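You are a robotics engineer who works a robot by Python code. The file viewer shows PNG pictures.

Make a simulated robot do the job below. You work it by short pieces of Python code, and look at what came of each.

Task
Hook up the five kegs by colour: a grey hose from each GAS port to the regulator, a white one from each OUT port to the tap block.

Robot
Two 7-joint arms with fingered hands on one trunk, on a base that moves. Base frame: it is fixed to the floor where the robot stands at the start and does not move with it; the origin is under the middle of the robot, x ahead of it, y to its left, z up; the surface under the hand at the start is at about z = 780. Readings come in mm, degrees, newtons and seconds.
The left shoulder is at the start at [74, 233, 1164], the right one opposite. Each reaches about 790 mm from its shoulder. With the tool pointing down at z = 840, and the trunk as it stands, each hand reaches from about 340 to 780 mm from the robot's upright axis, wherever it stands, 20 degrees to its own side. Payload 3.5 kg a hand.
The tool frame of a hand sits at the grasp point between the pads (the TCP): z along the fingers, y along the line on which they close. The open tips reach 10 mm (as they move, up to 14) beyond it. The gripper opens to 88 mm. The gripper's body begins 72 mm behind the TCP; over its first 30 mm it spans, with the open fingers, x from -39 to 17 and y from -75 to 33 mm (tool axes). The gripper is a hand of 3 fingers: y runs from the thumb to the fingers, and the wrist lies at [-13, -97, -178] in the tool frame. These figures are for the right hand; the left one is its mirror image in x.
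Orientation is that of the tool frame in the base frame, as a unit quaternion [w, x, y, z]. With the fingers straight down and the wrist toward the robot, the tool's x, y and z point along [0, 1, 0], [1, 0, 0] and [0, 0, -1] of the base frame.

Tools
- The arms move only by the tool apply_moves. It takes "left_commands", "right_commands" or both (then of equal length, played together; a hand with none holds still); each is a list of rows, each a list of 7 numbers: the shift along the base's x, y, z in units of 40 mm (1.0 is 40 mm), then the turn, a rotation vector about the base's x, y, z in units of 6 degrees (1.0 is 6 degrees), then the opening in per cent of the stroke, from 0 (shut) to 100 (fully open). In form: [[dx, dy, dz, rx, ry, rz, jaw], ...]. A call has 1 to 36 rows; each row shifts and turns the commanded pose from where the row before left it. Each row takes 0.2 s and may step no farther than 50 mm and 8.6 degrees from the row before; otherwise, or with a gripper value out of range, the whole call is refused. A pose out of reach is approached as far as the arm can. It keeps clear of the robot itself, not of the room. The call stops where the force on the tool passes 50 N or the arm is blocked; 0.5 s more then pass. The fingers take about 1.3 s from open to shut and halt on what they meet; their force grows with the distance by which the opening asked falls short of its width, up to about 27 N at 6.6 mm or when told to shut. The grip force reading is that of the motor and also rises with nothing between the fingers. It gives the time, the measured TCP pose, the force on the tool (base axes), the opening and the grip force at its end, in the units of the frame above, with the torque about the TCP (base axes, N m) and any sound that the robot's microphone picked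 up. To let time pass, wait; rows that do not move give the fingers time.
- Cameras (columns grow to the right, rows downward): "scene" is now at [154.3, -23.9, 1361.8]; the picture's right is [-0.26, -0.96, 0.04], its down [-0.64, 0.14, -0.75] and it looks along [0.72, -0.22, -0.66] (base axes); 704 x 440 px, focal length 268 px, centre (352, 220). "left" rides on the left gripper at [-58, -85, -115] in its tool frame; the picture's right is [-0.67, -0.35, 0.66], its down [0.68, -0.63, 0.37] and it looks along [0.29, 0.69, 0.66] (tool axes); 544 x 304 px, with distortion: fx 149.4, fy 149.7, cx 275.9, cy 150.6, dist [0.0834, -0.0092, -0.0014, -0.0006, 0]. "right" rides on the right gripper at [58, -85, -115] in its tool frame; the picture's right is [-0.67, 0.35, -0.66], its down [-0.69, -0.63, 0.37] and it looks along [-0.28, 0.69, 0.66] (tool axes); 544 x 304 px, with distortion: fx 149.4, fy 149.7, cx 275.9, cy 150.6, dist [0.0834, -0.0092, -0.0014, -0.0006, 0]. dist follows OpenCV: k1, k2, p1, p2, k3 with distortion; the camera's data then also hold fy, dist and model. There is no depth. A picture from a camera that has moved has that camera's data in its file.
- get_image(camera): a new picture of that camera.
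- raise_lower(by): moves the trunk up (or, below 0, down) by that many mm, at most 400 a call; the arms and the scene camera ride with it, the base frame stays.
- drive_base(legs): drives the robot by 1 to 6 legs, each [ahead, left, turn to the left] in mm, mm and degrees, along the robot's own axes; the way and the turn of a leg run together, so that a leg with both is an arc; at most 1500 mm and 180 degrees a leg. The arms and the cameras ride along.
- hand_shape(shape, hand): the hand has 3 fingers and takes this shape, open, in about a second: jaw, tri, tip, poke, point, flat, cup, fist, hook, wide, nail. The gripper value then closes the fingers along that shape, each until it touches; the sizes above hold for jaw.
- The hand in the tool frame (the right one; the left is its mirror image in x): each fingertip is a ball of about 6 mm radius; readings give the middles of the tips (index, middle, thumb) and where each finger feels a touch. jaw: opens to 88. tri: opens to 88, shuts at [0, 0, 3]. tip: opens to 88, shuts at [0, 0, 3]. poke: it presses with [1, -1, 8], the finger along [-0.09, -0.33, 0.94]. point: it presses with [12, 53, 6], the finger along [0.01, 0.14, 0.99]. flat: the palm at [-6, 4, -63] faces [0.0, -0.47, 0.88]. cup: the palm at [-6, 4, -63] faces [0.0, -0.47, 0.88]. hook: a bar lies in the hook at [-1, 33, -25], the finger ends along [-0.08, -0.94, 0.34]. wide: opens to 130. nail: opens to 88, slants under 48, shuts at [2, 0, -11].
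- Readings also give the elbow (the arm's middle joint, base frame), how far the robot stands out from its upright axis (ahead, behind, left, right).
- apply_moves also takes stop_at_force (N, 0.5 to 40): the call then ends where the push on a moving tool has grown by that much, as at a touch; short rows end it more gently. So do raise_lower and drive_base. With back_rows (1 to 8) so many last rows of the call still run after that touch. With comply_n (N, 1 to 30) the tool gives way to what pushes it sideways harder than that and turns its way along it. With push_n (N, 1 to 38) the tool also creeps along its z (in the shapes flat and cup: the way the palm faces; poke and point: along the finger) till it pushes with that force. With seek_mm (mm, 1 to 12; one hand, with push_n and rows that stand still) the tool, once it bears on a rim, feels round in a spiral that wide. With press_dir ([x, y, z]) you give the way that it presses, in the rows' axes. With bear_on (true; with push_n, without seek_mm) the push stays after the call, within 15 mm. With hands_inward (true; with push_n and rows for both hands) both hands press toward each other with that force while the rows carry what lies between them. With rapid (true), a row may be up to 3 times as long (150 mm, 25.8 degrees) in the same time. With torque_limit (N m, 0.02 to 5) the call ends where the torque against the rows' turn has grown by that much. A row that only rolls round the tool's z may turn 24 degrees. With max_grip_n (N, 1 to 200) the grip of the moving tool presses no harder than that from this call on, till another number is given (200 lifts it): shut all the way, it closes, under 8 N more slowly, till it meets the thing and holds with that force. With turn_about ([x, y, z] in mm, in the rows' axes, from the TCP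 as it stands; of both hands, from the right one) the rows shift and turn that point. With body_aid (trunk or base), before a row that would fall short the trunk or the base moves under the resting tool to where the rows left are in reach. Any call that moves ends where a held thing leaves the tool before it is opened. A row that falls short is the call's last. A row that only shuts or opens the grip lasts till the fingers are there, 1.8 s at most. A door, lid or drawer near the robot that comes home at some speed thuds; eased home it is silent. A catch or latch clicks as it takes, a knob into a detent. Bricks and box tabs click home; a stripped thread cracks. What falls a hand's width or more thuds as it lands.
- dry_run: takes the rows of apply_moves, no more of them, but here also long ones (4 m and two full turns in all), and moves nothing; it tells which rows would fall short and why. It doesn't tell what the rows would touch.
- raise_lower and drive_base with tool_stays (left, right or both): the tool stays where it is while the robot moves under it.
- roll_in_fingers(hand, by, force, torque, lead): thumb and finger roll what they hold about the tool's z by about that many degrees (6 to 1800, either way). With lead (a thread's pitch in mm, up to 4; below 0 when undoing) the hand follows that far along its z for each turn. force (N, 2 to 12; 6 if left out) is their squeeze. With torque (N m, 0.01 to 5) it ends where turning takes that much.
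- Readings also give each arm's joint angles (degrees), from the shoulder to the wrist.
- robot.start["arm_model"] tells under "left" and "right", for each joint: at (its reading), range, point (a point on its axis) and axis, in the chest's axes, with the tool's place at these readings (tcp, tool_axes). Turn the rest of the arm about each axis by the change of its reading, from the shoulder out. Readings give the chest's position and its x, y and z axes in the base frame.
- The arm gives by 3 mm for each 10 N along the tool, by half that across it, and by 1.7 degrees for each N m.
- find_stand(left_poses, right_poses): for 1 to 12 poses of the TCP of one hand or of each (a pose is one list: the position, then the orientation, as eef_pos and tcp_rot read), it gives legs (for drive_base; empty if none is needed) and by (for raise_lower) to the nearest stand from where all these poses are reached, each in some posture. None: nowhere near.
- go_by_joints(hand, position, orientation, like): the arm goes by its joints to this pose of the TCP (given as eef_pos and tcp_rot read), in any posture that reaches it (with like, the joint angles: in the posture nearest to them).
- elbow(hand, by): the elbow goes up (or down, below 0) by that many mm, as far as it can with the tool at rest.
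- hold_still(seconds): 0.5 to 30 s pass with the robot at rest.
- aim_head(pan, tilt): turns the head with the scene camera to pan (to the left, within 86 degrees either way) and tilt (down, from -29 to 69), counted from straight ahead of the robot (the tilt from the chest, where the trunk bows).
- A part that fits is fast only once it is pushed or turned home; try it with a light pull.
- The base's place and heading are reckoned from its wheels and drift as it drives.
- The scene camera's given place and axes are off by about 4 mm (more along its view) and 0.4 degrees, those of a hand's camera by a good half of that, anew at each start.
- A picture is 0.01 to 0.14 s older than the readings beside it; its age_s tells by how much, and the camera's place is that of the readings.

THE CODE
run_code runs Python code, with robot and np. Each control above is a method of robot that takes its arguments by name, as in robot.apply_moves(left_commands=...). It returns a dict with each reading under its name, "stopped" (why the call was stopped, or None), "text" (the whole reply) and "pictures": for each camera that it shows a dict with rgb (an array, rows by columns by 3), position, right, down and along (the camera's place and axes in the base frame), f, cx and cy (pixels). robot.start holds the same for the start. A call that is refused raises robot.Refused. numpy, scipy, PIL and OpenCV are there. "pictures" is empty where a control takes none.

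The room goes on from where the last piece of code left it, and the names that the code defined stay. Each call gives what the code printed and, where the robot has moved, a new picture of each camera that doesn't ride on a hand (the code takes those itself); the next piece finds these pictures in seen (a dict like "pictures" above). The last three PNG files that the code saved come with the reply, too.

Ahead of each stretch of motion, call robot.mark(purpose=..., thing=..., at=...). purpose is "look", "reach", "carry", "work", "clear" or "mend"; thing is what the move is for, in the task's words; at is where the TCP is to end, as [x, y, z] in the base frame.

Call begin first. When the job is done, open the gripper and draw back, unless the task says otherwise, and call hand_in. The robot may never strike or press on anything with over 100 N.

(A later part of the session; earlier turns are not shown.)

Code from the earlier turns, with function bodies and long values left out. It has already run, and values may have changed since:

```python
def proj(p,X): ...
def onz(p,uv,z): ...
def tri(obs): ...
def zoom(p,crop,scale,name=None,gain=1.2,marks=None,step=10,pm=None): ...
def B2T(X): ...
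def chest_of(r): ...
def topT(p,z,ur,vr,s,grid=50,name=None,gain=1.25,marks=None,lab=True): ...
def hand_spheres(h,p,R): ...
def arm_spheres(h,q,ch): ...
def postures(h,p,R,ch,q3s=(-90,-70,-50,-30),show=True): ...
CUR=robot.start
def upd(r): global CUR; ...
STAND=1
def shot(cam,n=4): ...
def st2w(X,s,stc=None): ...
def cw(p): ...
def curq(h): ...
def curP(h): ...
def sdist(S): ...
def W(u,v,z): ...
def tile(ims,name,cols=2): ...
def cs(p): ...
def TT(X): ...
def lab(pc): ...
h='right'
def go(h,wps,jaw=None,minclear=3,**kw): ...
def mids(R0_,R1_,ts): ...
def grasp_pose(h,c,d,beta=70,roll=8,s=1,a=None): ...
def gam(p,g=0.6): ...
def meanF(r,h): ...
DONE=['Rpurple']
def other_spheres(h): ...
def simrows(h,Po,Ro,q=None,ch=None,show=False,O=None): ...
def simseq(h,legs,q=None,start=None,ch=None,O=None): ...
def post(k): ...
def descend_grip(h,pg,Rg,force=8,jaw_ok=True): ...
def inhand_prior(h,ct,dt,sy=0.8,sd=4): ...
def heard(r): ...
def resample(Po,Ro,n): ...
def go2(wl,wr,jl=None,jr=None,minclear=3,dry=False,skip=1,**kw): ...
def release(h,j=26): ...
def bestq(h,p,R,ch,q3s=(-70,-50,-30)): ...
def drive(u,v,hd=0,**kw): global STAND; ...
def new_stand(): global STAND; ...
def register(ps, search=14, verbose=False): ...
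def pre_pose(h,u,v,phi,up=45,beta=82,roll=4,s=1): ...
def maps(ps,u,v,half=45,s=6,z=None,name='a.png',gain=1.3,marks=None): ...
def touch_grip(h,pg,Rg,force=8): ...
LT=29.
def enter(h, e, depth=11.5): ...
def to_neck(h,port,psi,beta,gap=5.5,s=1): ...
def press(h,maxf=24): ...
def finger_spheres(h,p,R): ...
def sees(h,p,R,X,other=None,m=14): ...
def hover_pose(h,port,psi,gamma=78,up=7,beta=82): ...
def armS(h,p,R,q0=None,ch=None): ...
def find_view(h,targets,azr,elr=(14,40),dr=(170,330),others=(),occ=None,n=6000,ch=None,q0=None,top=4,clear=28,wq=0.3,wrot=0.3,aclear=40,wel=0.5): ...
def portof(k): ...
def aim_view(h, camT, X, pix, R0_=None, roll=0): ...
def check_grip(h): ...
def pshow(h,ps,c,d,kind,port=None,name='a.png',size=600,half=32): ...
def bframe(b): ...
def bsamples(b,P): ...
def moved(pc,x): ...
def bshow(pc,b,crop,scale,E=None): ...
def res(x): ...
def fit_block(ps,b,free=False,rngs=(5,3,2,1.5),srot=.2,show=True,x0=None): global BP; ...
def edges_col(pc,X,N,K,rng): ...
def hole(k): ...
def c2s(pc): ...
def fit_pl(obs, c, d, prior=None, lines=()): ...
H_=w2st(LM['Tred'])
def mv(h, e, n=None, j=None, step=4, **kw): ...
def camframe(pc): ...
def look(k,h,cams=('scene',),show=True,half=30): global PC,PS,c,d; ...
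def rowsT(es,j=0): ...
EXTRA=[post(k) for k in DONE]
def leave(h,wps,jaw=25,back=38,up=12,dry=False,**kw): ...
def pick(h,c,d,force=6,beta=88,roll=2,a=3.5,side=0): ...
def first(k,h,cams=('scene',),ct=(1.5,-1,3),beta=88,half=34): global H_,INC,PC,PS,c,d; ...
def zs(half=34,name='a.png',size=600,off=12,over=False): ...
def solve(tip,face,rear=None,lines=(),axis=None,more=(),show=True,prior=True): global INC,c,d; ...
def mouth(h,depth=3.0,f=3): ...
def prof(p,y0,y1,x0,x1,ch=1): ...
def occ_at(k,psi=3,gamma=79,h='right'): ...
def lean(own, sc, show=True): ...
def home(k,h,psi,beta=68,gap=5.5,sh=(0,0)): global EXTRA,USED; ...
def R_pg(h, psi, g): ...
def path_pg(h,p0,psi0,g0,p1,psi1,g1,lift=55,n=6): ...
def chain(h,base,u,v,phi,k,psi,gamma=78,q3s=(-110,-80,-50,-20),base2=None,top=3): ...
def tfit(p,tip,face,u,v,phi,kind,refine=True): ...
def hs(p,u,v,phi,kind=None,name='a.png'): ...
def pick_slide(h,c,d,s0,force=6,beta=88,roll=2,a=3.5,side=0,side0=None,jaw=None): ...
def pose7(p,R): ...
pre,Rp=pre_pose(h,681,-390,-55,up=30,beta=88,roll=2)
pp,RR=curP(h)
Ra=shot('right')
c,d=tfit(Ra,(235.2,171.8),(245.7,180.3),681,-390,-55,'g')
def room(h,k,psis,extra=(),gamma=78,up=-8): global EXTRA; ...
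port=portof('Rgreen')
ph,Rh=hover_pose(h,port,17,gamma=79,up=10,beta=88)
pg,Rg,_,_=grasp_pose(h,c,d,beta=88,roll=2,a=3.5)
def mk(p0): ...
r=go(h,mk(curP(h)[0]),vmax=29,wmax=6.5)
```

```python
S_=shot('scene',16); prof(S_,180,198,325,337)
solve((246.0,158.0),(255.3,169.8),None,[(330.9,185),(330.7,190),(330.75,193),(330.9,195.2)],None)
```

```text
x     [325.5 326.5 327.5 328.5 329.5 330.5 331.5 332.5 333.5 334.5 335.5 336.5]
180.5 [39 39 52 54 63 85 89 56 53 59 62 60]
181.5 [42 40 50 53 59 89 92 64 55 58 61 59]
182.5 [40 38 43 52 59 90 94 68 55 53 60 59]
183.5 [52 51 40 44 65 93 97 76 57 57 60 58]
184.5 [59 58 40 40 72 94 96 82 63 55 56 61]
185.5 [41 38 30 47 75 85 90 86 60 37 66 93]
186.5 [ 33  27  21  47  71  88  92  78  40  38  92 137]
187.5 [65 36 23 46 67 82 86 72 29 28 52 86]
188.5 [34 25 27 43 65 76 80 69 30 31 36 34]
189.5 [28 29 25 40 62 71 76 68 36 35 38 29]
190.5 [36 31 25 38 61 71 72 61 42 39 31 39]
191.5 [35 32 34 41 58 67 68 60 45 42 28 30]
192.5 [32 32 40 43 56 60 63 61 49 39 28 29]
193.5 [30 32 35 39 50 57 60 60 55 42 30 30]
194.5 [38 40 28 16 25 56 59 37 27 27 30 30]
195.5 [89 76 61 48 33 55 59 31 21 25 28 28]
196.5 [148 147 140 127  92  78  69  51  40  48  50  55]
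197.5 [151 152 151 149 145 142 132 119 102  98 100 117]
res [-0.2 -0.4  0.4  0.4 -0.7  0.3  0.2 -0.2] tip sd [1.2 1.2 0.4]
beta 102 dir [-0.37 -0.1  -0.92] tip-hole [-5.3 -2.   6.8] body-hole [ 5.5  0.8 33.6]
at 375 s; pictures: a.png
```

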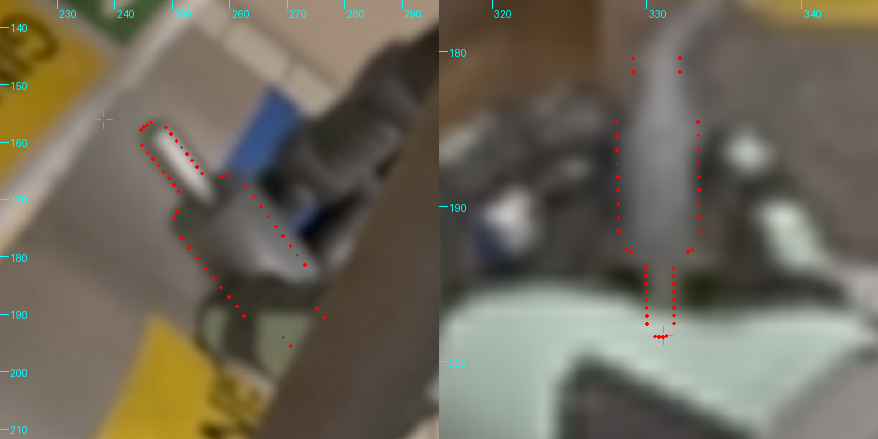

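```python
solve((246.0,158.0),(255.3,169.8),None,[(331.0,182),(330.85,186.5),(330.85,190),(331.1,194.8),(331.1,195.2)],None,show=False)
def tohole(h,up=3.2):
    e=-B2T(c+LT*d-H_); e[2]+=up; return mv(h,tuple(e),step=3)
tohole(h)
look('Rgreen',h,('scene',),show=False); zs(28,off=18); prof(shot('scene',12),186,200,325,337)
```

```text
res [-0.1 -0.4  0.   0.6 -0.6  0.2  0.4 -0.2 -0.2] tip sd [1.  1.  0.3]
beta 103 dir [-0.4  -0.11 -0.91] tip-hole [-6.1 -2.9  6.8] body-hole [ 5.5  0.3 33.2]
ok [741.1 311.1 863.6] F [-0.3 -1.2  1.1] [[4.7, 8.6, 4.8], [-9.4, 8.3, 2.5], [0.0, -13.6, 3.5]] []
right 64 shift [ 1.  1. -1.] [ 0.03  0.   -0.01]
scene 31 shift [ 0.6  0.4 -0.6] [ 0.01 -0.01 -0.04]
rms 0.19 [ 27.7  122.    17.6   21.17  -2.7  -20.95]
tip-hole [0.6 0.6 2.6] dir [-0.4  -0.11 -0.91]
right hole [243.8 156.1] tip [246.  157.8] face [255.3 170.1] rear [273.9 194.7]
scene hole [331.2 198.3] tip [331.  197.5] face [330.9 192. ] rear [330.7 178.9]
x     [325.5 326.5 327.5 328.5 329.5 330.5 331.5 332.5 333.5 334.5 335.5 336.5]
186.5 [55 29 26 53 71 85 83 64 28 36 73 96]
187.5 [46 26 28 51 68 78 78 60 27 32 36 39]
188.5 [28 26 25 46 64 72 72 61 35 37 32 32]
189.5 [29 26 23 43 60 70 69 61 42 39 37 52]
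190.5 [33 27 31 42 59 66 65 58 50 40 32 39]
191.5 [32 29 42 44 58 62 62 59 53 42 29 28]
192.5 [30 31 43 46 55 55 54 56 54 47 30 29]
193.5 [43 42 42 41 39 52 57 44 49 50 34 30]
194.5 [85 71 57 40 34 53 62 26 21 32 32 27]
195.5 [147 144 131 104  86  70  70  40  38  48  51  56]
196.5 [151 151 150 148 144 134 123 101  89  93 101 121]
197.5 [149 152 154 152 148 145 141 136 132 131 134 140]
198.5 [126 142 155 154 153 148 142 139 137 137 140 141]
199.5 [ 64  61  74 111 152 150 145 140 138 139 140 140]
at 376 s; pictures: scene, a.png
```

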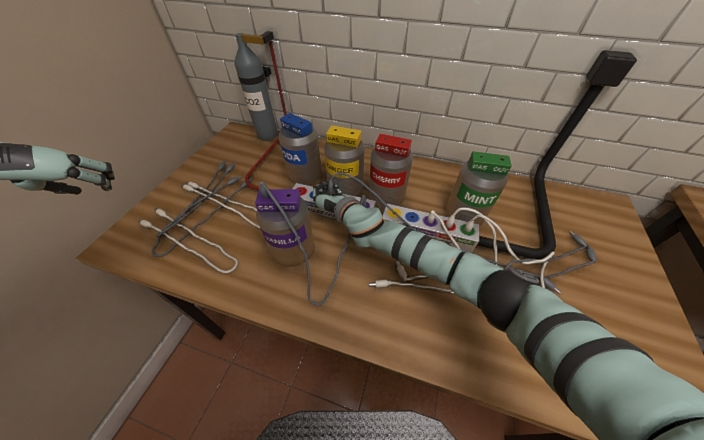

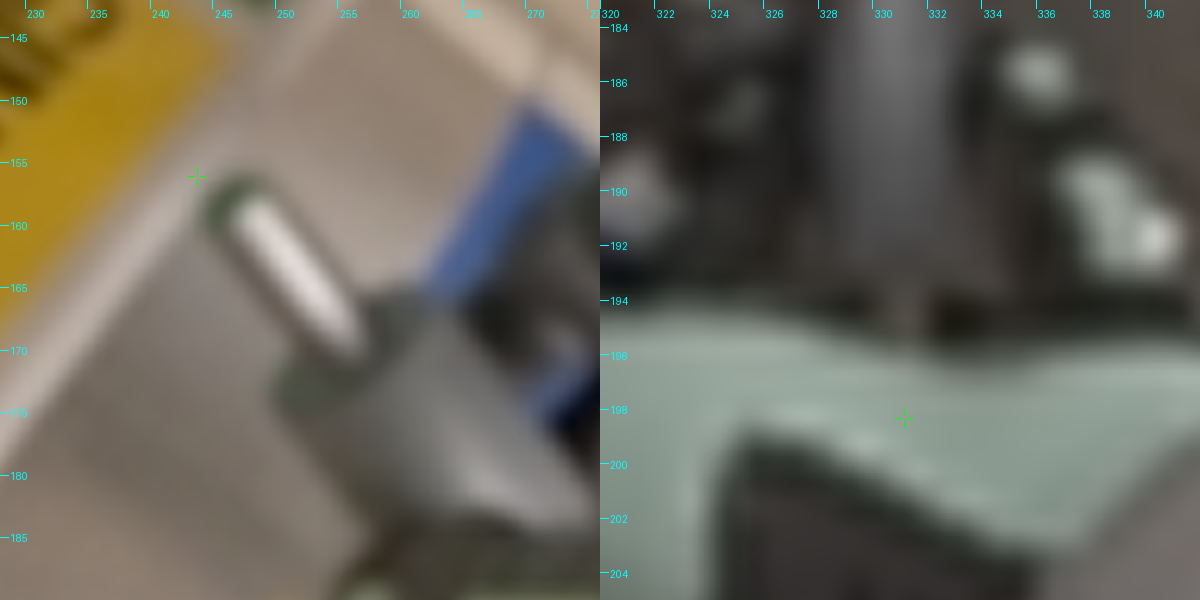

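```python
robot.mark(purpose='work',thing='grey hose plug into the mint (green) regulator port',at=[float(x) for x in H_+np.array([0,0,20])])
pb=curP(h)[0]
r=upd(robot.apply_moves(right_commands=rowsT([(-.8,-.7,-1.0)]+[(0,0,-1.3)]*2+[(-.4,-.1,-1.2)]*2),stop_at_force=2.5)); print(r['stopped'] is not None,B2T(curP(h)[0]-pb),B2T(r['right_force']))
look('Rgreen',h,('scene',),show=False); zs(28,off=18,name='b.png')
r=upd(robot.apply_moves(right_commands=rowsT([(-1.5,-.42,0)]*7+[(0,0,0)]*2),push_n=3.5,press_dir=[0,0,-1])); print(r['stopped'],B2T(curP(h)[0]-pb),B2T(meanF(r,h)),CUR['right_fingertips'])
look('Rgreen',h,('scene',),show=False); zs(28,off=14)
```

```text
True [-2.44  0.27 -5.1 ] [ 0.1  -0.28  0.2 ]
right 66 shift [ 0.8  2.3 -1.6] [-0.    0.02  0.06]
scene 39 shift [ 0.2  0.  -0.5] [ 0.05 -0.02 -0.08]
rms 0.19 [ 27.7  122.    17.6   21.17  -2.7  -20.95]
tip-hole [-1.6 -0.6 -2.1] dir [-0.4  -0.11 -0.91]
right hole [247.1 159.9] tip [246.  157.8] face [255.3 170.1] rear [273.9 194.7]
scene hole [331.1 198.3] tip [331.2 199.2] face [331.1 193.8] rear [330.9 180.7]
None [-12.89  -3.78  -7.3 ] [ 1.45 -0.09  2.63] [[2.8, 8.3, 4.6], [-10.0, 9.4, 4.1], [0.0, -13.6, 3.5]]
right 68 shift [ 0.   1.6 -0.6] [ 0.04  0.   -0.05]
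scene 46 shift [ 0.7  0.4 -0.8] [ 0.01 -0.02 -0.04]
rms 0.19 [ 27.7  122.    17.6   21.17  -2.7  -20.95]
tip-hole [-11.6  -3.5  -2.7] dir [-0.4  -0.11 -0.91]
right hole [243.5 165.1] tip [246.  157.8] face [255.3 170.1] rear [273.9 194.7]
scene hole [331.2 198.3] tip [330.9 202.2] face [330.8 196.7] rear [330.6 183.7]
at 380 s; pictures: scene, b.png, a.png
```

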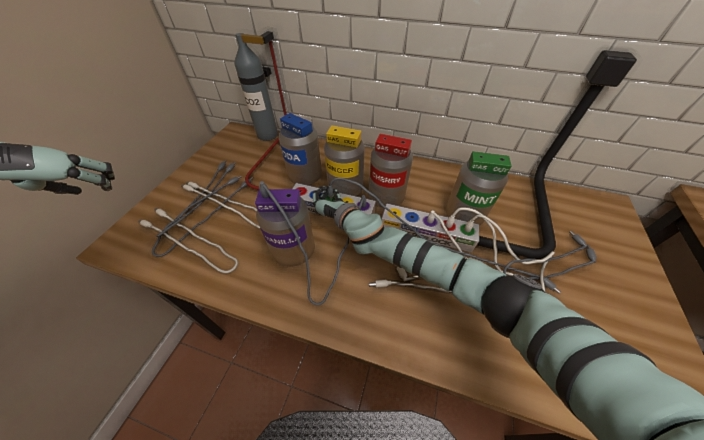

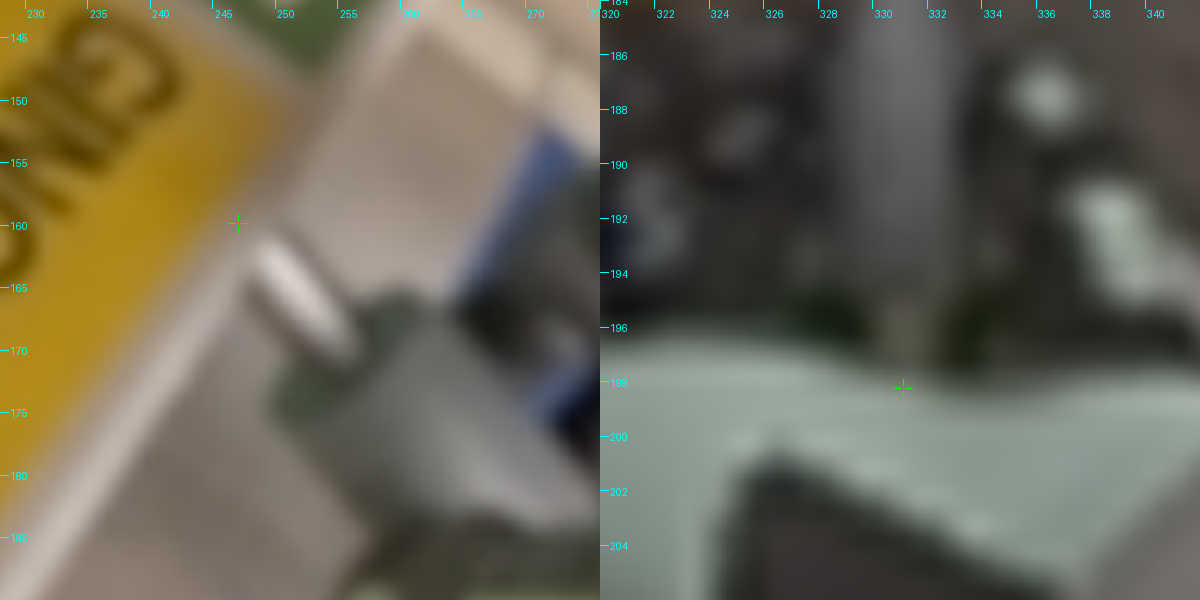

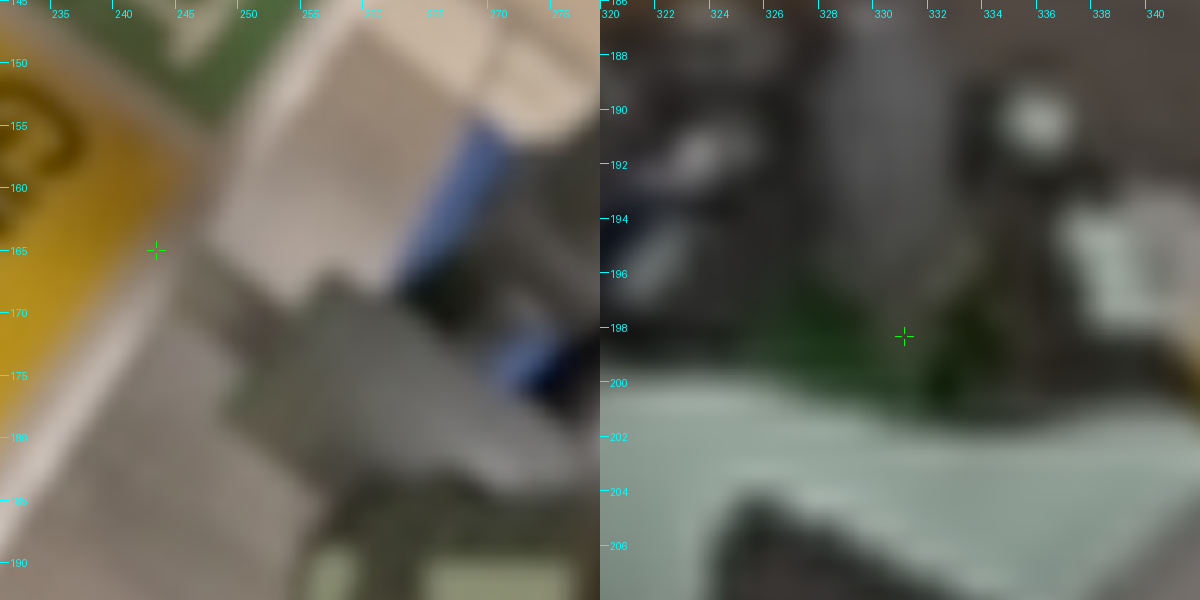

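```python
def finish(k,h,psi,n=6,beta=68,lat=(0,0),need=4.5,sh=(-1,-1)):
    pb=curP(h)[0]; es=[(lat[0]/3,lat[1]/3,-1.5)]*3+[(0,0,-1.5)]*(n-3)
    r=upd(robot.apply_moves(**{h+'_commands':rowsT(es)},stop_at_force=8,comply_n=1,max_grip_n=9)); off=B2T(curP(h)[0]-pb); print(r['stopped'] is not None,off,B2T(r[h+'_force']),CUR[h+'_fingertips'],heard(r))
    if off[2]<-need: return home(k,h,psi,beta=beta,sh=sh)
    print('not deep enough'); return False
finish('Rgreen',h,17)
```

```text
False [-1.43  1.28 -4.2 ] [-0.67  1.24  8.3 ] [[6.4, 7.7, 4.9], [-8.1, 7.5, 3.0], [-2.3, -13.7, 3.3]] []
not deep enough
at 381 s; pictures: scene
```

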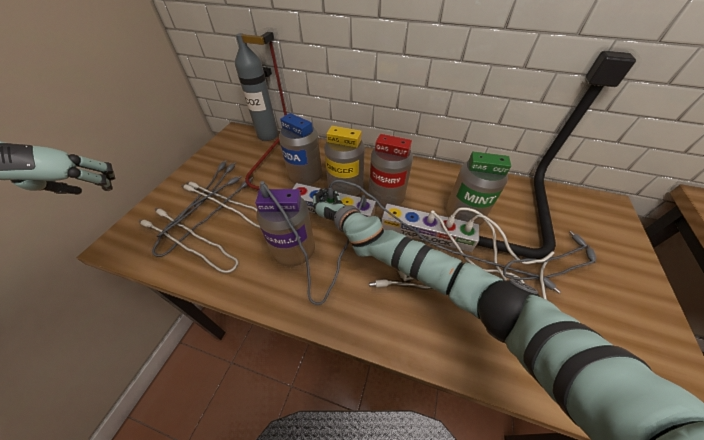

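```python
print(B2T(CUR['right_ft_torque']))
look('Rgreen',h,('scene',),show=False); zs(28,off=10)
```

```text
[ 0.05 -0.02  0.02]
right 62 shift [ 0.6  1.4 -2.8] [ 0.06 -0.01 -0.07]
scene 60 shift [ 0.2  0.2 -0.5] [ 0.01 -0.02 -0.04]
rms 0.2 [ 27.7  122.    17.6   21.17  -2.7  -20.95]
tip-hole [-12.7  -2.8 -10.1] dir [-0.4  -0.11 -0.91]
right hole [248.7 170.5] tip [246.  157.8] face [255.3 170.1] rear [273.9 194.7]
scene hole [331.3 198.3] tip [330.8 204.2] face [330.7 198.8] rear [330.6 185.9]
at 381 s; pictures: a.png
```

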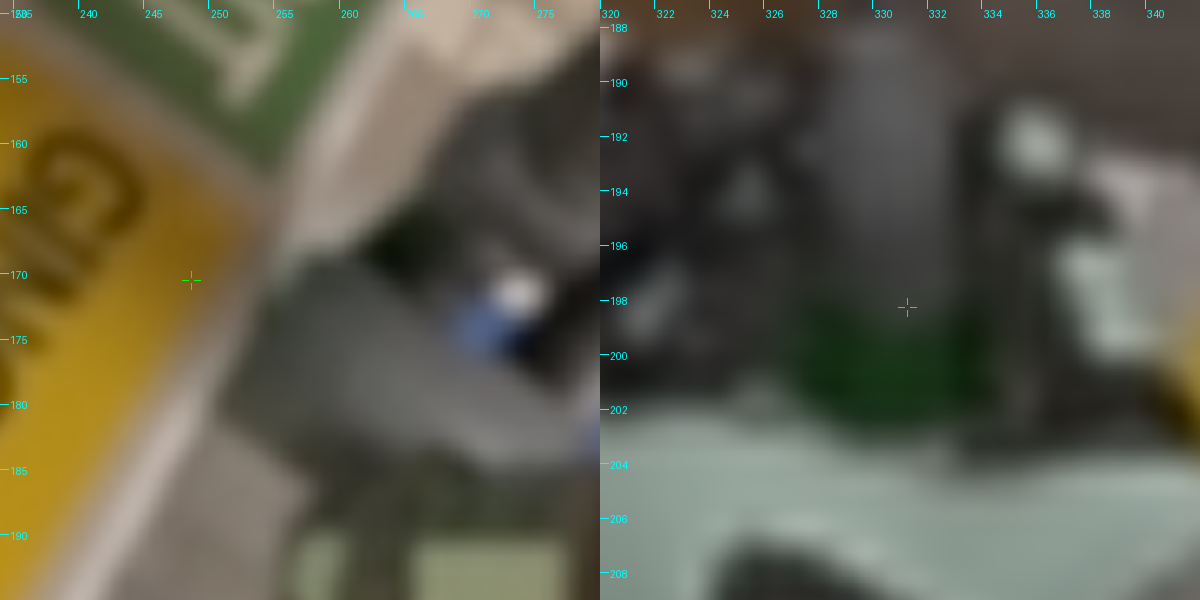

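```python
home('Rgreen',h,17,sh=(-1,0))
Sa=shot('scene',8); topT(cw(gam(Sa,.8)),786,(440,880),(-440,60),2.4,grid=20,name='b.png')
```

```text
neck off [ 1.56 -1.05 -4.41] None
shut [[6.3, 7.0, 4.5], [-9.0, -0.4, 3.0], [-1.8, -7.9, 2.6]] [[6.2, 2.9, 3.5], None, [0.8, -6.3, 0.5]]
False F [ 2.6  -0.11 20.2 ] moved [  2.54  -0.24 -10.3 ] ['heard: snap']
SNAP
at 388 s; pictures: scene, b.png
```

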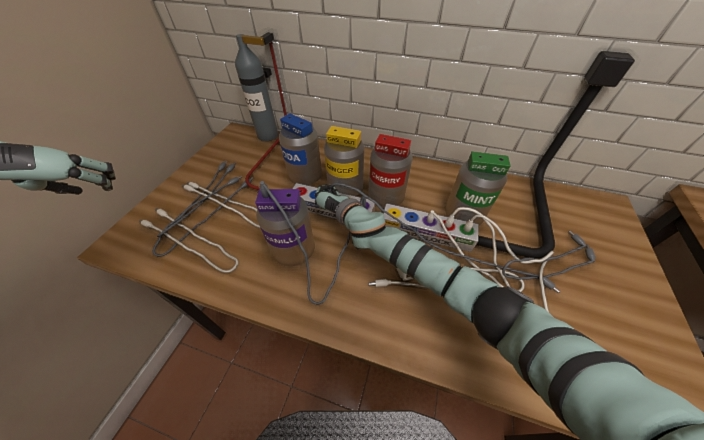

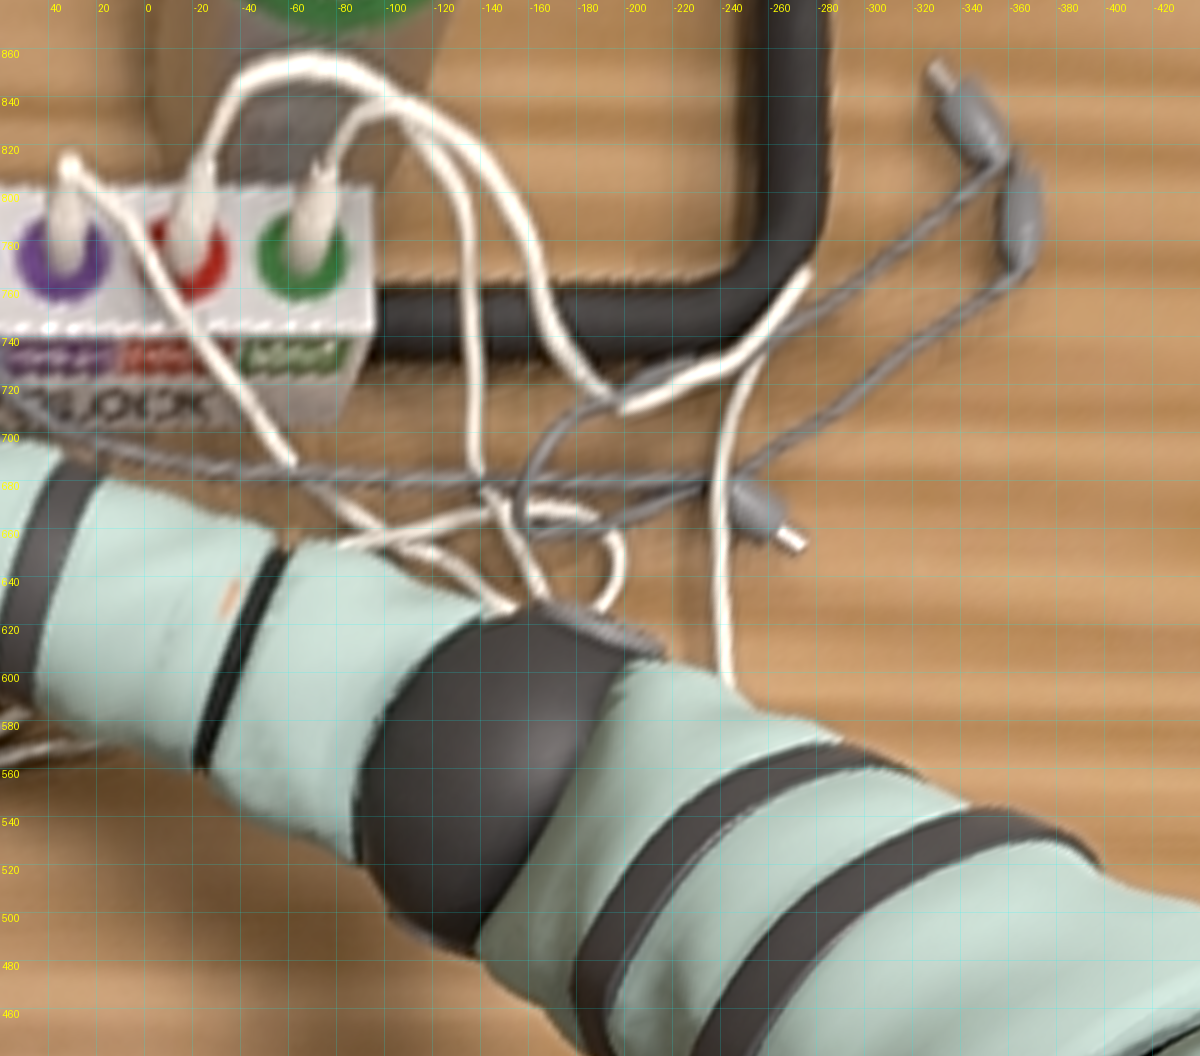

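```python
pre,Rp=pre_pose(h,480,-300,-95,up=85,beta=88,roll=2)
wps=[(W(670,270,935),R_pg(h,19,60)),(W(600,120,975),R_pg(h,30,48)),(W(530,-110,950),R_pg(h,55,25)),(pre,Rp)]
leave(h,wps,dry=True)
robot.mark(purpose='reach',thing='white hose plug for the mint (green) keg OUT port',at=[float(x) for x in pre])
r=leave(h,wps,jaw=28,back=40)
Ra=shot('right'); Sa=shot('scene',12)
topT(cw(gam(Sa,.8)),786,(400,900),(-440,340),2.2,grid=20,name='b.png')
```

```text
leave 20 {'qend': array([  76.,  103., -102.,  114.,  149., -100., -112.]), 'err': 0.0, 'marg': 5, 'clear': (14, 'purple', 1)}
t 393.7 stop=None | T [ 481.4 -300.5  874.4] F [0.  0.4 0.6] w 27.6 gf 0.1 q [  68  104  -93  114  149 -100 -111] || right joints allow a turn about the tool's z of: [160.0, -90.0]
at 394 s; pictures: scene, b.png
```

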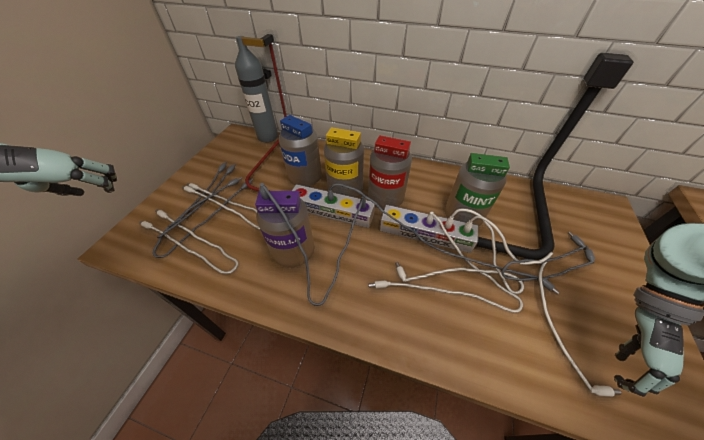

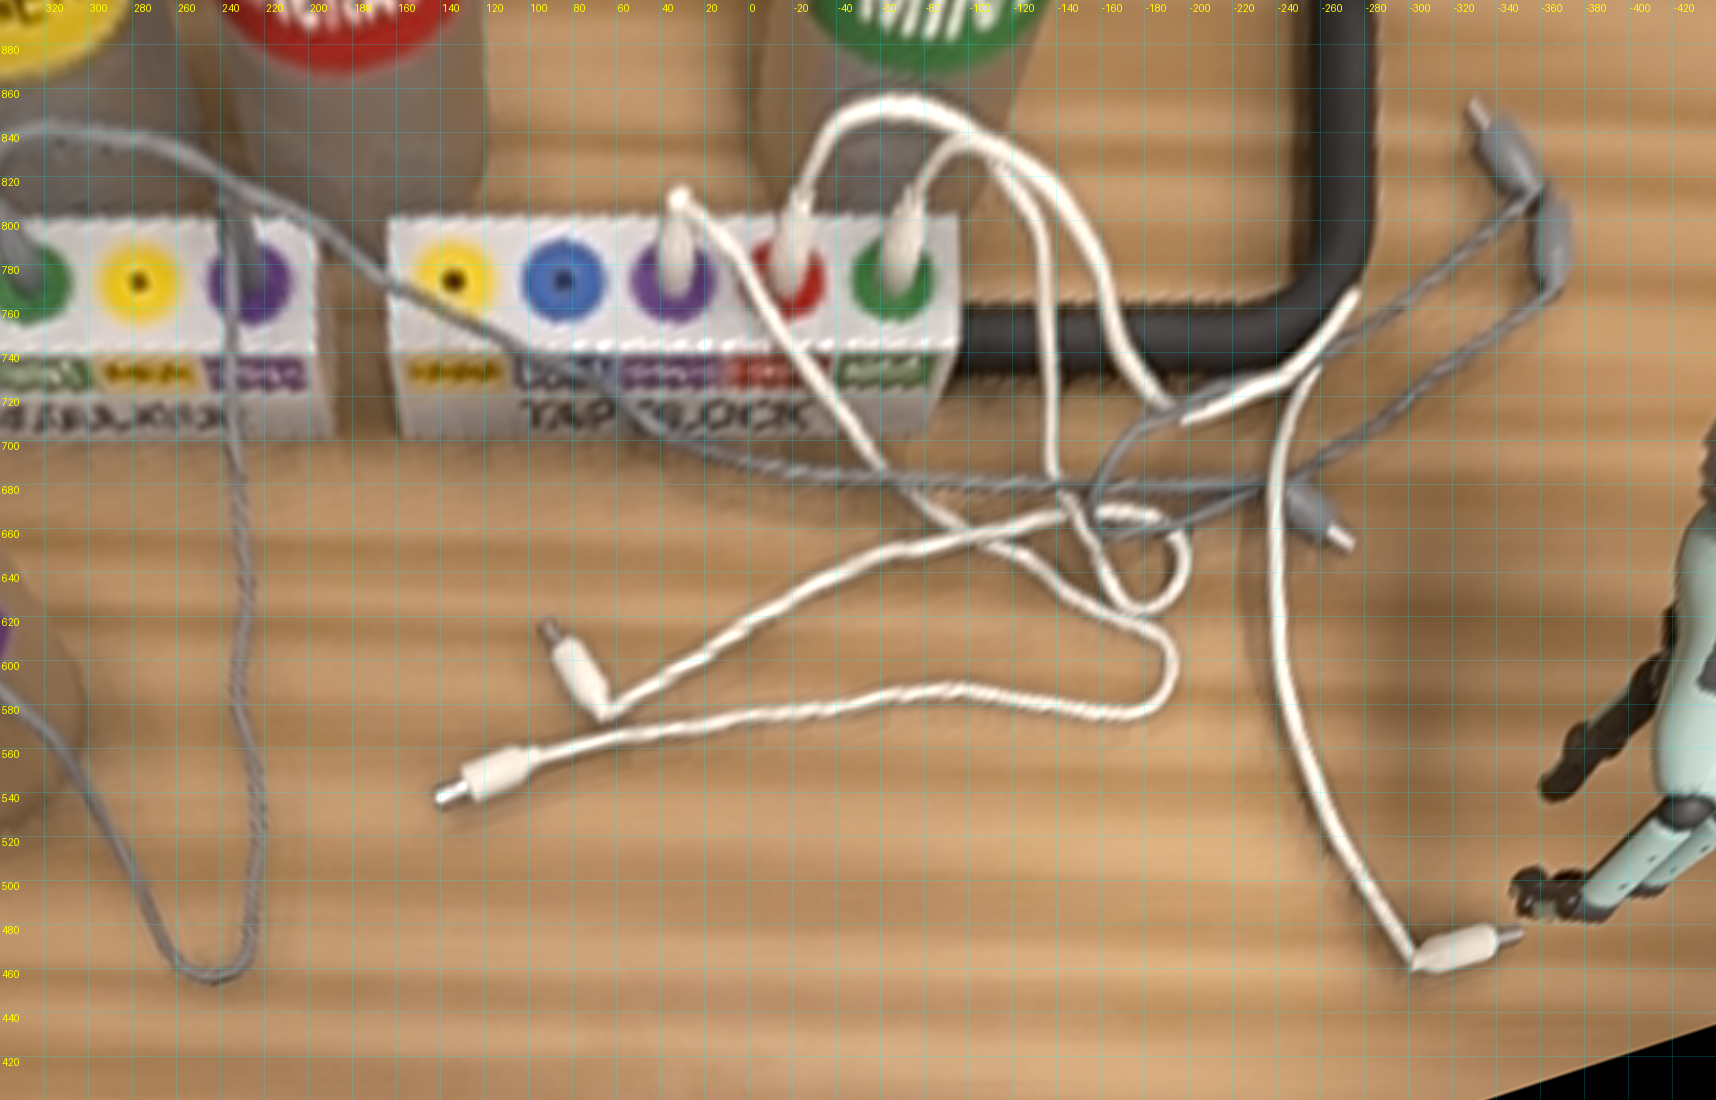

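```python
print(TT(cs(Ra)['position']),proj(cs(Ra),W(730,-250,800)))
tile([zoom(gam(Ra,.8),(0,100,400,304),3,step=50),zoom(gam(shot('scene',16),.8),(480,225,570,300),8,step=10)],'a.png')
```

```text
[ 565.1 -362.   988.4] [[-10000. -10000.]]
at 394 s; pictures: none, as the robot has not moved
```

```python
S_=shot('scene',16)
zoom(gam(S_,.8),(480,225,570,300),12,step=10,name='a.png')
ql=curq(h); ph,Rh=hover_pose(h,portof('Ogreen'),-15,gamma=86,up=12,beta=88); pg,Rg=pre_pose(h,469,-323,-75,up=0,beta=88,roll=2)
def mk(p0): return [(p0+np.array([0,0,30]),R_pg(h,103,1)),(W(540,-280,900),R_pg(h,75,22)),(W(650,-200,990),R_pg(h,35,52)),(W(760,-125,1030),R_pg(h,0,76)),(W(815,-90,1022),R_pg(h,-12,84)),(ph,Rh)]
simseq(h,[('down',[(pg,Rg)]),('carry',mk(pg))])
print(TT(shot('scene',1)['position']))
```

```text
down 5 {'qend': array([  59.,   93.,  -96.,  111.,  129.,  -92., -125.]), 'err': 0.0, 'marg': 17, 'clear': (21, 'table', 2)}
carry 22 {'qend': array([  92.,   75., -111.,  104.,  136.,   58., -146.]), 'err': 0.095, 'marg': 2, 'clear': (29, 'green', 1)}
[ 254.5   84.  1354.1]
at 394 s; pictures: a.png
```

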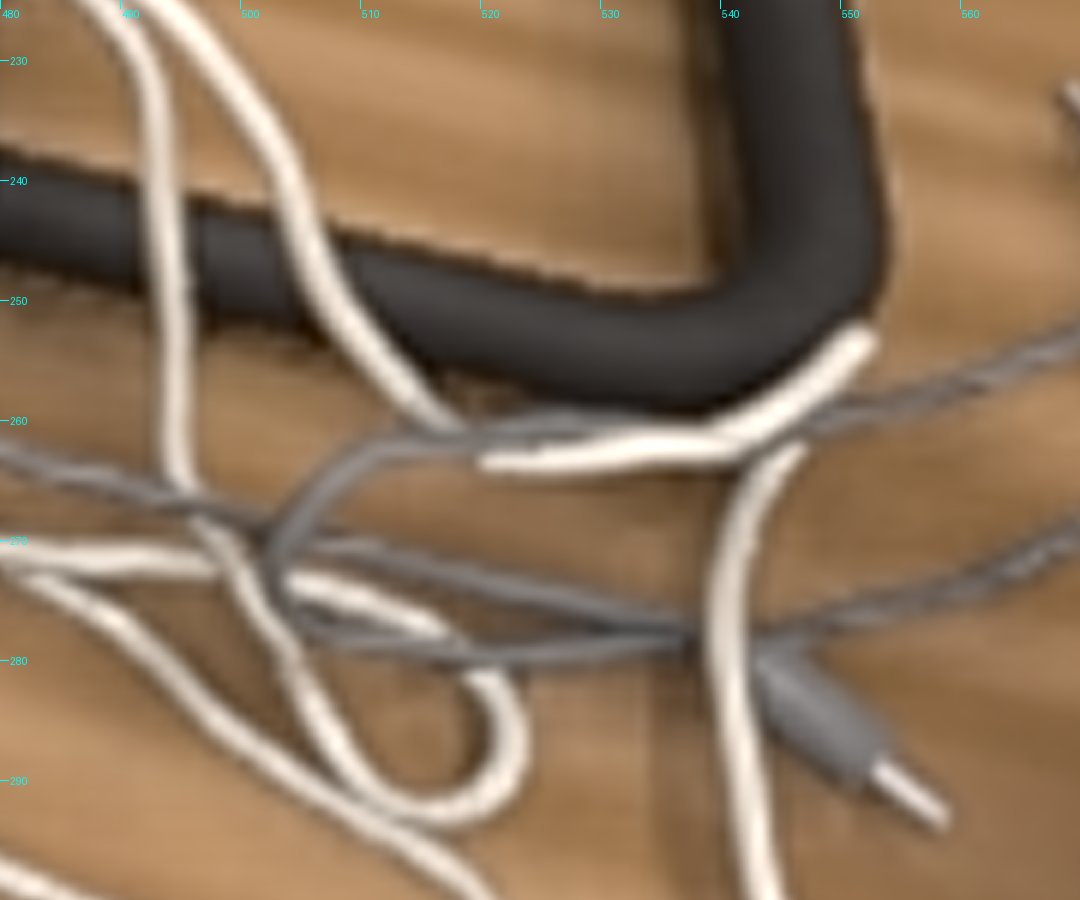

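```python
pre,Rp=pre_pose(h,694,-176,122,up=52,beta=88,roll=2)
wps=[(W(545,-262,900),R_pg(h,40,-2)),(W(625,-215,895),R_pg(h,-15,-2)),(W(680,-184,865),R_pg(h,-52,-2)),(pre,Rp)]
simseq(h,[('to hose',wps)])
robot.mark(purpose='reach',thing='grey hose, to draw it out of the white one',at=[float(x) for x in pre])
r=go(h,wps,jaw=17)
Ra=shot('right'); Sa=shot('scene',8)
zoom(gam(Ra,.8),(170,100,400,304),4.5,name='a.png',step=20)
topT(cw(gam(Ra,.8)),787,(640,750),(-230,-110),7,grid=10,name='b.png')
```

```text
to hose 21 {'qend': array([ 52.,  91., -72., 106.,  70., -26.,  41.]), 'err': 0.0, 'marg': 2, 'clear': (30, 'bpipe', 0)}
t 398.4 stop=None | T [ 695.4 -174.8  842.6] F [ 0.4 -0.7 -0.1] w 14.7 gf 0.1 q [ 74  92 -99 108  60 -19  53] || right joints allow a turn about the tool's z of: [90.0, 0.0]
at 398 s; pictures: scene, a.png, b.png
```

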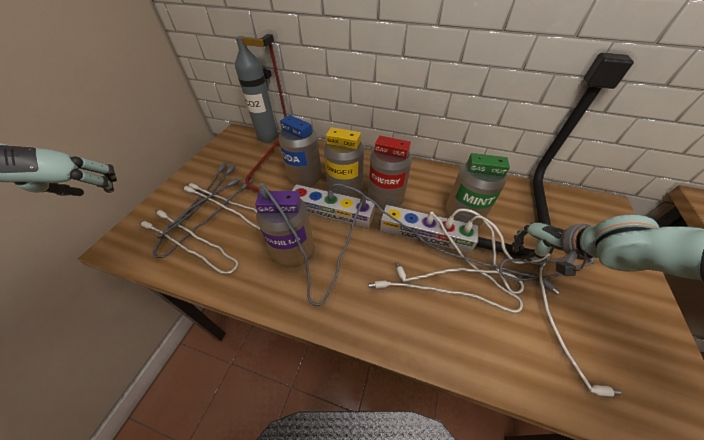

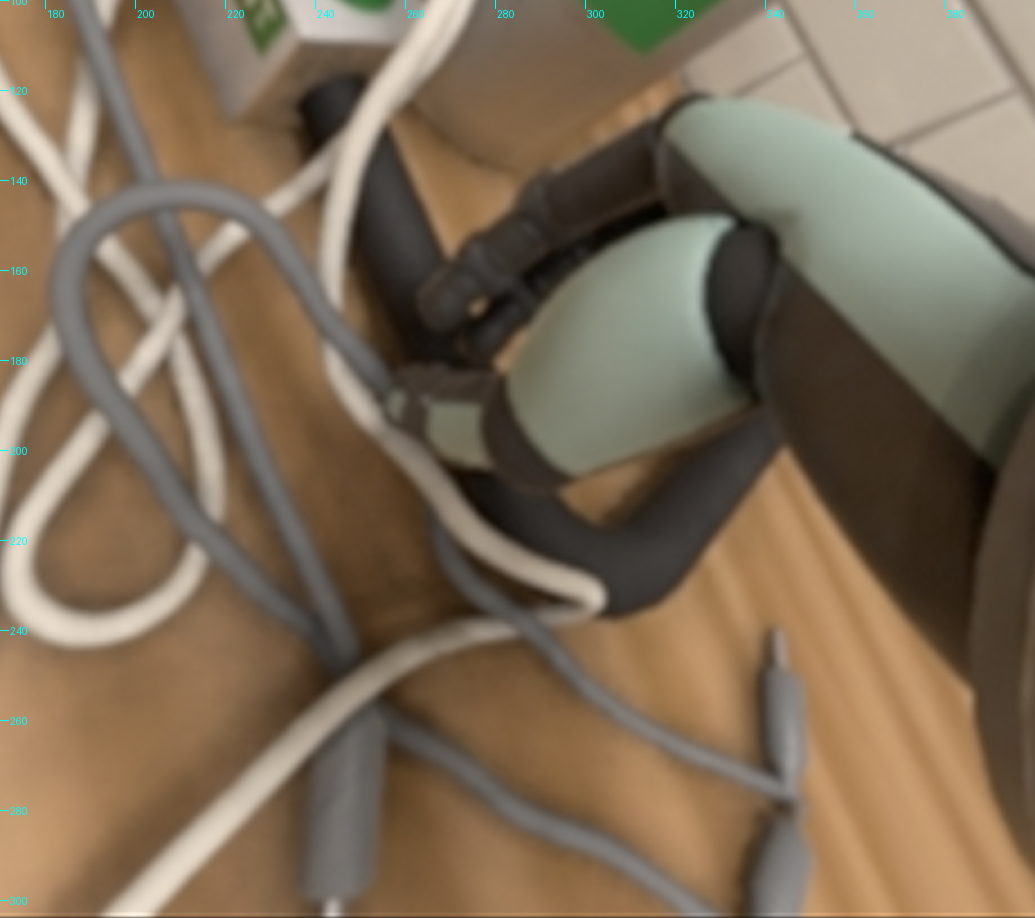

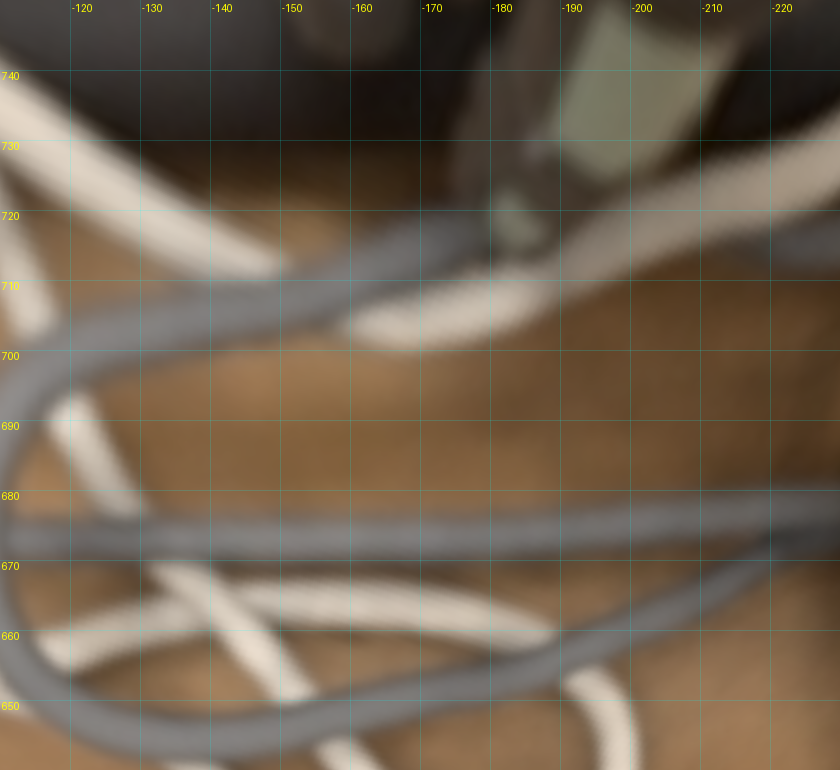

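```python
def curve3(pa,A,pb,B,zr=(781,900)):
    B=np.array(B,float); t=np.linspace(0,len(B)-1,300); BB=np.stack([np.interp(t,np.arange(len(B)),B[:,i]) for i in(0,1)],1); out=[]
    for uv in A:
        zs_=np.arange(*zr,.5); X=np.array([onz(pa,uv,z) for z in zs_]); D=np.linalg.norm(proj(pb,X)[:,None]-BB[None],axis=2).min(1)
        loc=[i for i in range(1,len(D)-1) if D[i]<=D[i-1] and D[i]<D[i+1] and D[i]<1.2]
        print(uv,[TT(X[i]).round(0).tolist() for i in loc]); out.append([X[i] for i in loc])
    return out
o=curve3(cs(Ra),[(250,180),(244,170),(238,161),(232,152),(222,144),(210,142),(195,146),(186,157),(185,170),(192,186),(205,205),(215,218)],cs(S_),[(530,260),(519,261.5),(511,262.7),(506,266),(503.3,270),(502.8,273),(505,276.8),(510,278.7),(520,280),(535,278)])
```

```text
(250, 180) [[669.0, -171.0, 847.0], [668.0, -171.0, 848.0], [667.0, -171.0, 850.0], [666.0, -171.0, 850.0], [664.0, -171.0, 853.0]]
(244, 170) [[655.0, -163.0, 864.0], [655.0, -164.0, 864.0], [654.0, -164.0, 866.0]]
(238, 161) [[648.0, -157.0, 871.0], [648.0, -158.0, 872.0], [647.0, -158.0, 873.0], [646.0, -158.0, 874.0]]
(232, 152) [[642.0, -153.0, 879.0], [641.0, -153.0, 880.0]]
(222, 144) [[640.0, -145.0, 874.0]]
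(210, 142) [[640.0, -137.0, 862.0]]
(195, 146) [[636.0, -133.0, 848.0]]
(186, 157) [[632.0, -135.0, 834.0]]
(185, 170) [[632.0, -143.0, 826.0]]
(192, 186) [[635.0, -155.0, 817.0]]
(205, 205) [[643.0, -174.0, 808.0], [642.0, -174.0, 810.0]]
(215, 218) [[651.0, -189.0, 798.0], [651.0, -188.0, 800.0], [650.0, -188.0, 802.0], [649.0, -188.0, 804.0], [648.0, -188.0, 806.0], [647.0, -188.0, 808.0], [646.0, -188.0, 810.0], [646.0, -188.0, 812.0], [645.0, -187.0, 815.0], [644.0, -187.0, 817.0], [643.0, -187.0, 819.0], [641.0, -187.0, 824.0]]
at 398 s; pictures: none, as the robot has not moved
```

```python
S_=shot('scene',16); Ra=shot('right',6)
X=[onz(cs(Ra),uv,z) for uv in[(232,152),(195,146),(185,170),(244,170)] for z in(785,800,815,830)]
tile([zoom(gam(S_,.8),(470,220,570,300),10,step=10,marks=np.array(X)),zoom(gam(Ra,.8),(160,110,320,260),5.3,step=20)],'a.png'); print(TT(cs(Ra)['position']))
```

```text
[ 589.6 -177.7  956.9]
at 398 s; pictures: a.png
```

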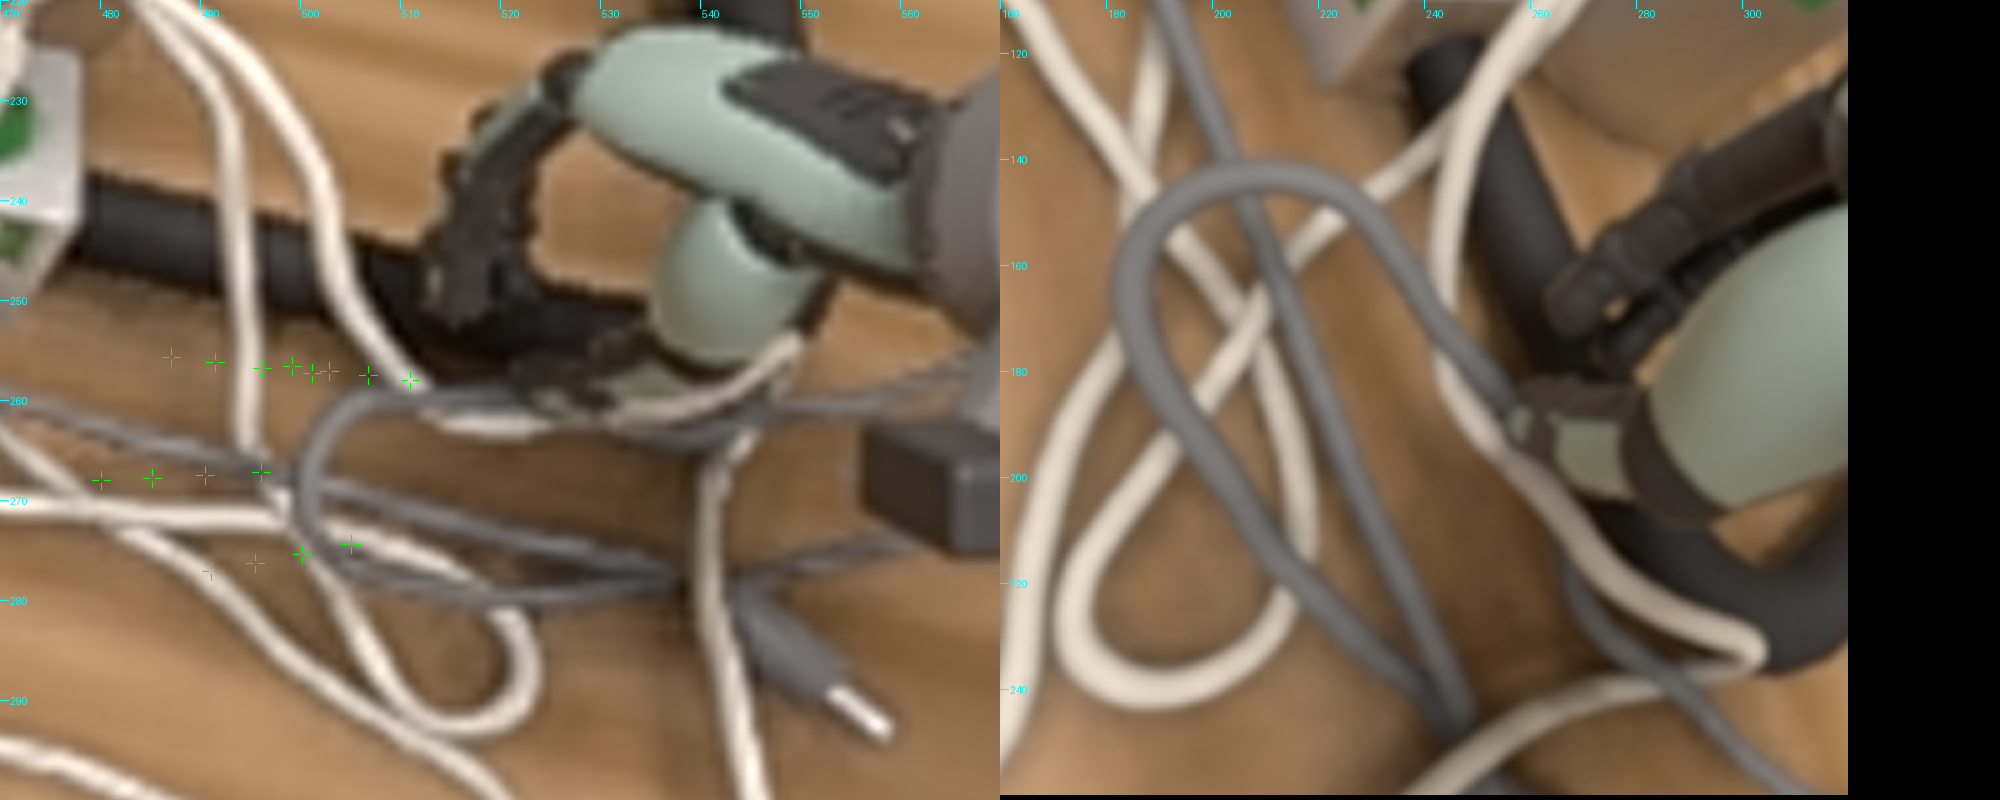

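```python
for a,b in[((210,163),(495.7,267.5)),((206,170),(498.5,272)),((216,217),(520,280)),((243,243),(536,278))]:
    X=onz(cs(Ra),a,787); Y=onz(cs(S_),b,787); print(TT(X).round(1),TT(Y).round(1))
print(tri([(cs(Ra),(244,172)),(cs(S_),(512.5,260.3))]))
o=curve3(cs(Ra),[(238,161),(232,152),(222,144),(210,142),(195,146),(186,157),(185,170),(192,186)],cs(S_),[(521,259.5),(512,259.5),(506,260),(502.5,263),(501,268),(501,273),(504,276.8),(510,278.7),(520,280)])
```

```text
[ 670.1 -131.4  787. ] [ 677.6 -139.3  787. ]
[ 663.2 -138.3  787. ] [ 666.6 -145.5  787. ]
[ 656.7 -188.9  787. ] [ 659.8 -193.   787. ]
[ 673.9 -226.2  787. ] [ 677.1 -229.3  787. ]
(array([ 578.  , -384.56,  828.38]), [array([-0.1,  0. ]), array([ 0., -0.])])
(238, 161) [[671.0, -150.0, 838.0]]
(232, 152) [[662.0, -143.0, 848.0]]
(222, 144) [[656.0, -135.0, 848.0]]
(210, 142) [[648.0, -130.0, 846.0]]
(195, 146) [[639.0, -130.0, 840.0]]
(186, 157) [[634.0, -134.0, 830.0]]
(185, 170) [[633.0, -142.0, 822.0]]
(192, 186) [[635.0, -155.0, 817.0]]
at 398 s; pictures: none, as the robot has not moved
```

```python
pp,RR=curP(h); pg=W(666,-146,842)
robot.mark(purpose='reach',thing='grey hose, to draw it out of the white one',at=[float(x) for x in pg])
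r=go(h,[(W(688,-168,858),RR),(W(670,-150,862),RR),(pg,RR)],jaw=28,jspan=(0,.5),vmax=14)
Ra=shot('right'); S_=shot('scene',8)
tile([zoom(gam(S_,.8),(470,220,560,300),10,step=10),zoom(gam(Ra,.8),(200,120,330,250),6.1,step=20,marks=np.array([pg]))],'a.png')
```

```text
t 400.3 stop=None | T [ 664.5 -146.9  842.1] F [ 0.5  0.8 -0.3] w 24.5 gf 0.2 q [ 72  92 -97 116  46 -26  71] || right joints allow a turn about the tool's z of: [80.0, 0.0]
at 400 s; pictures: scene, a.png
```

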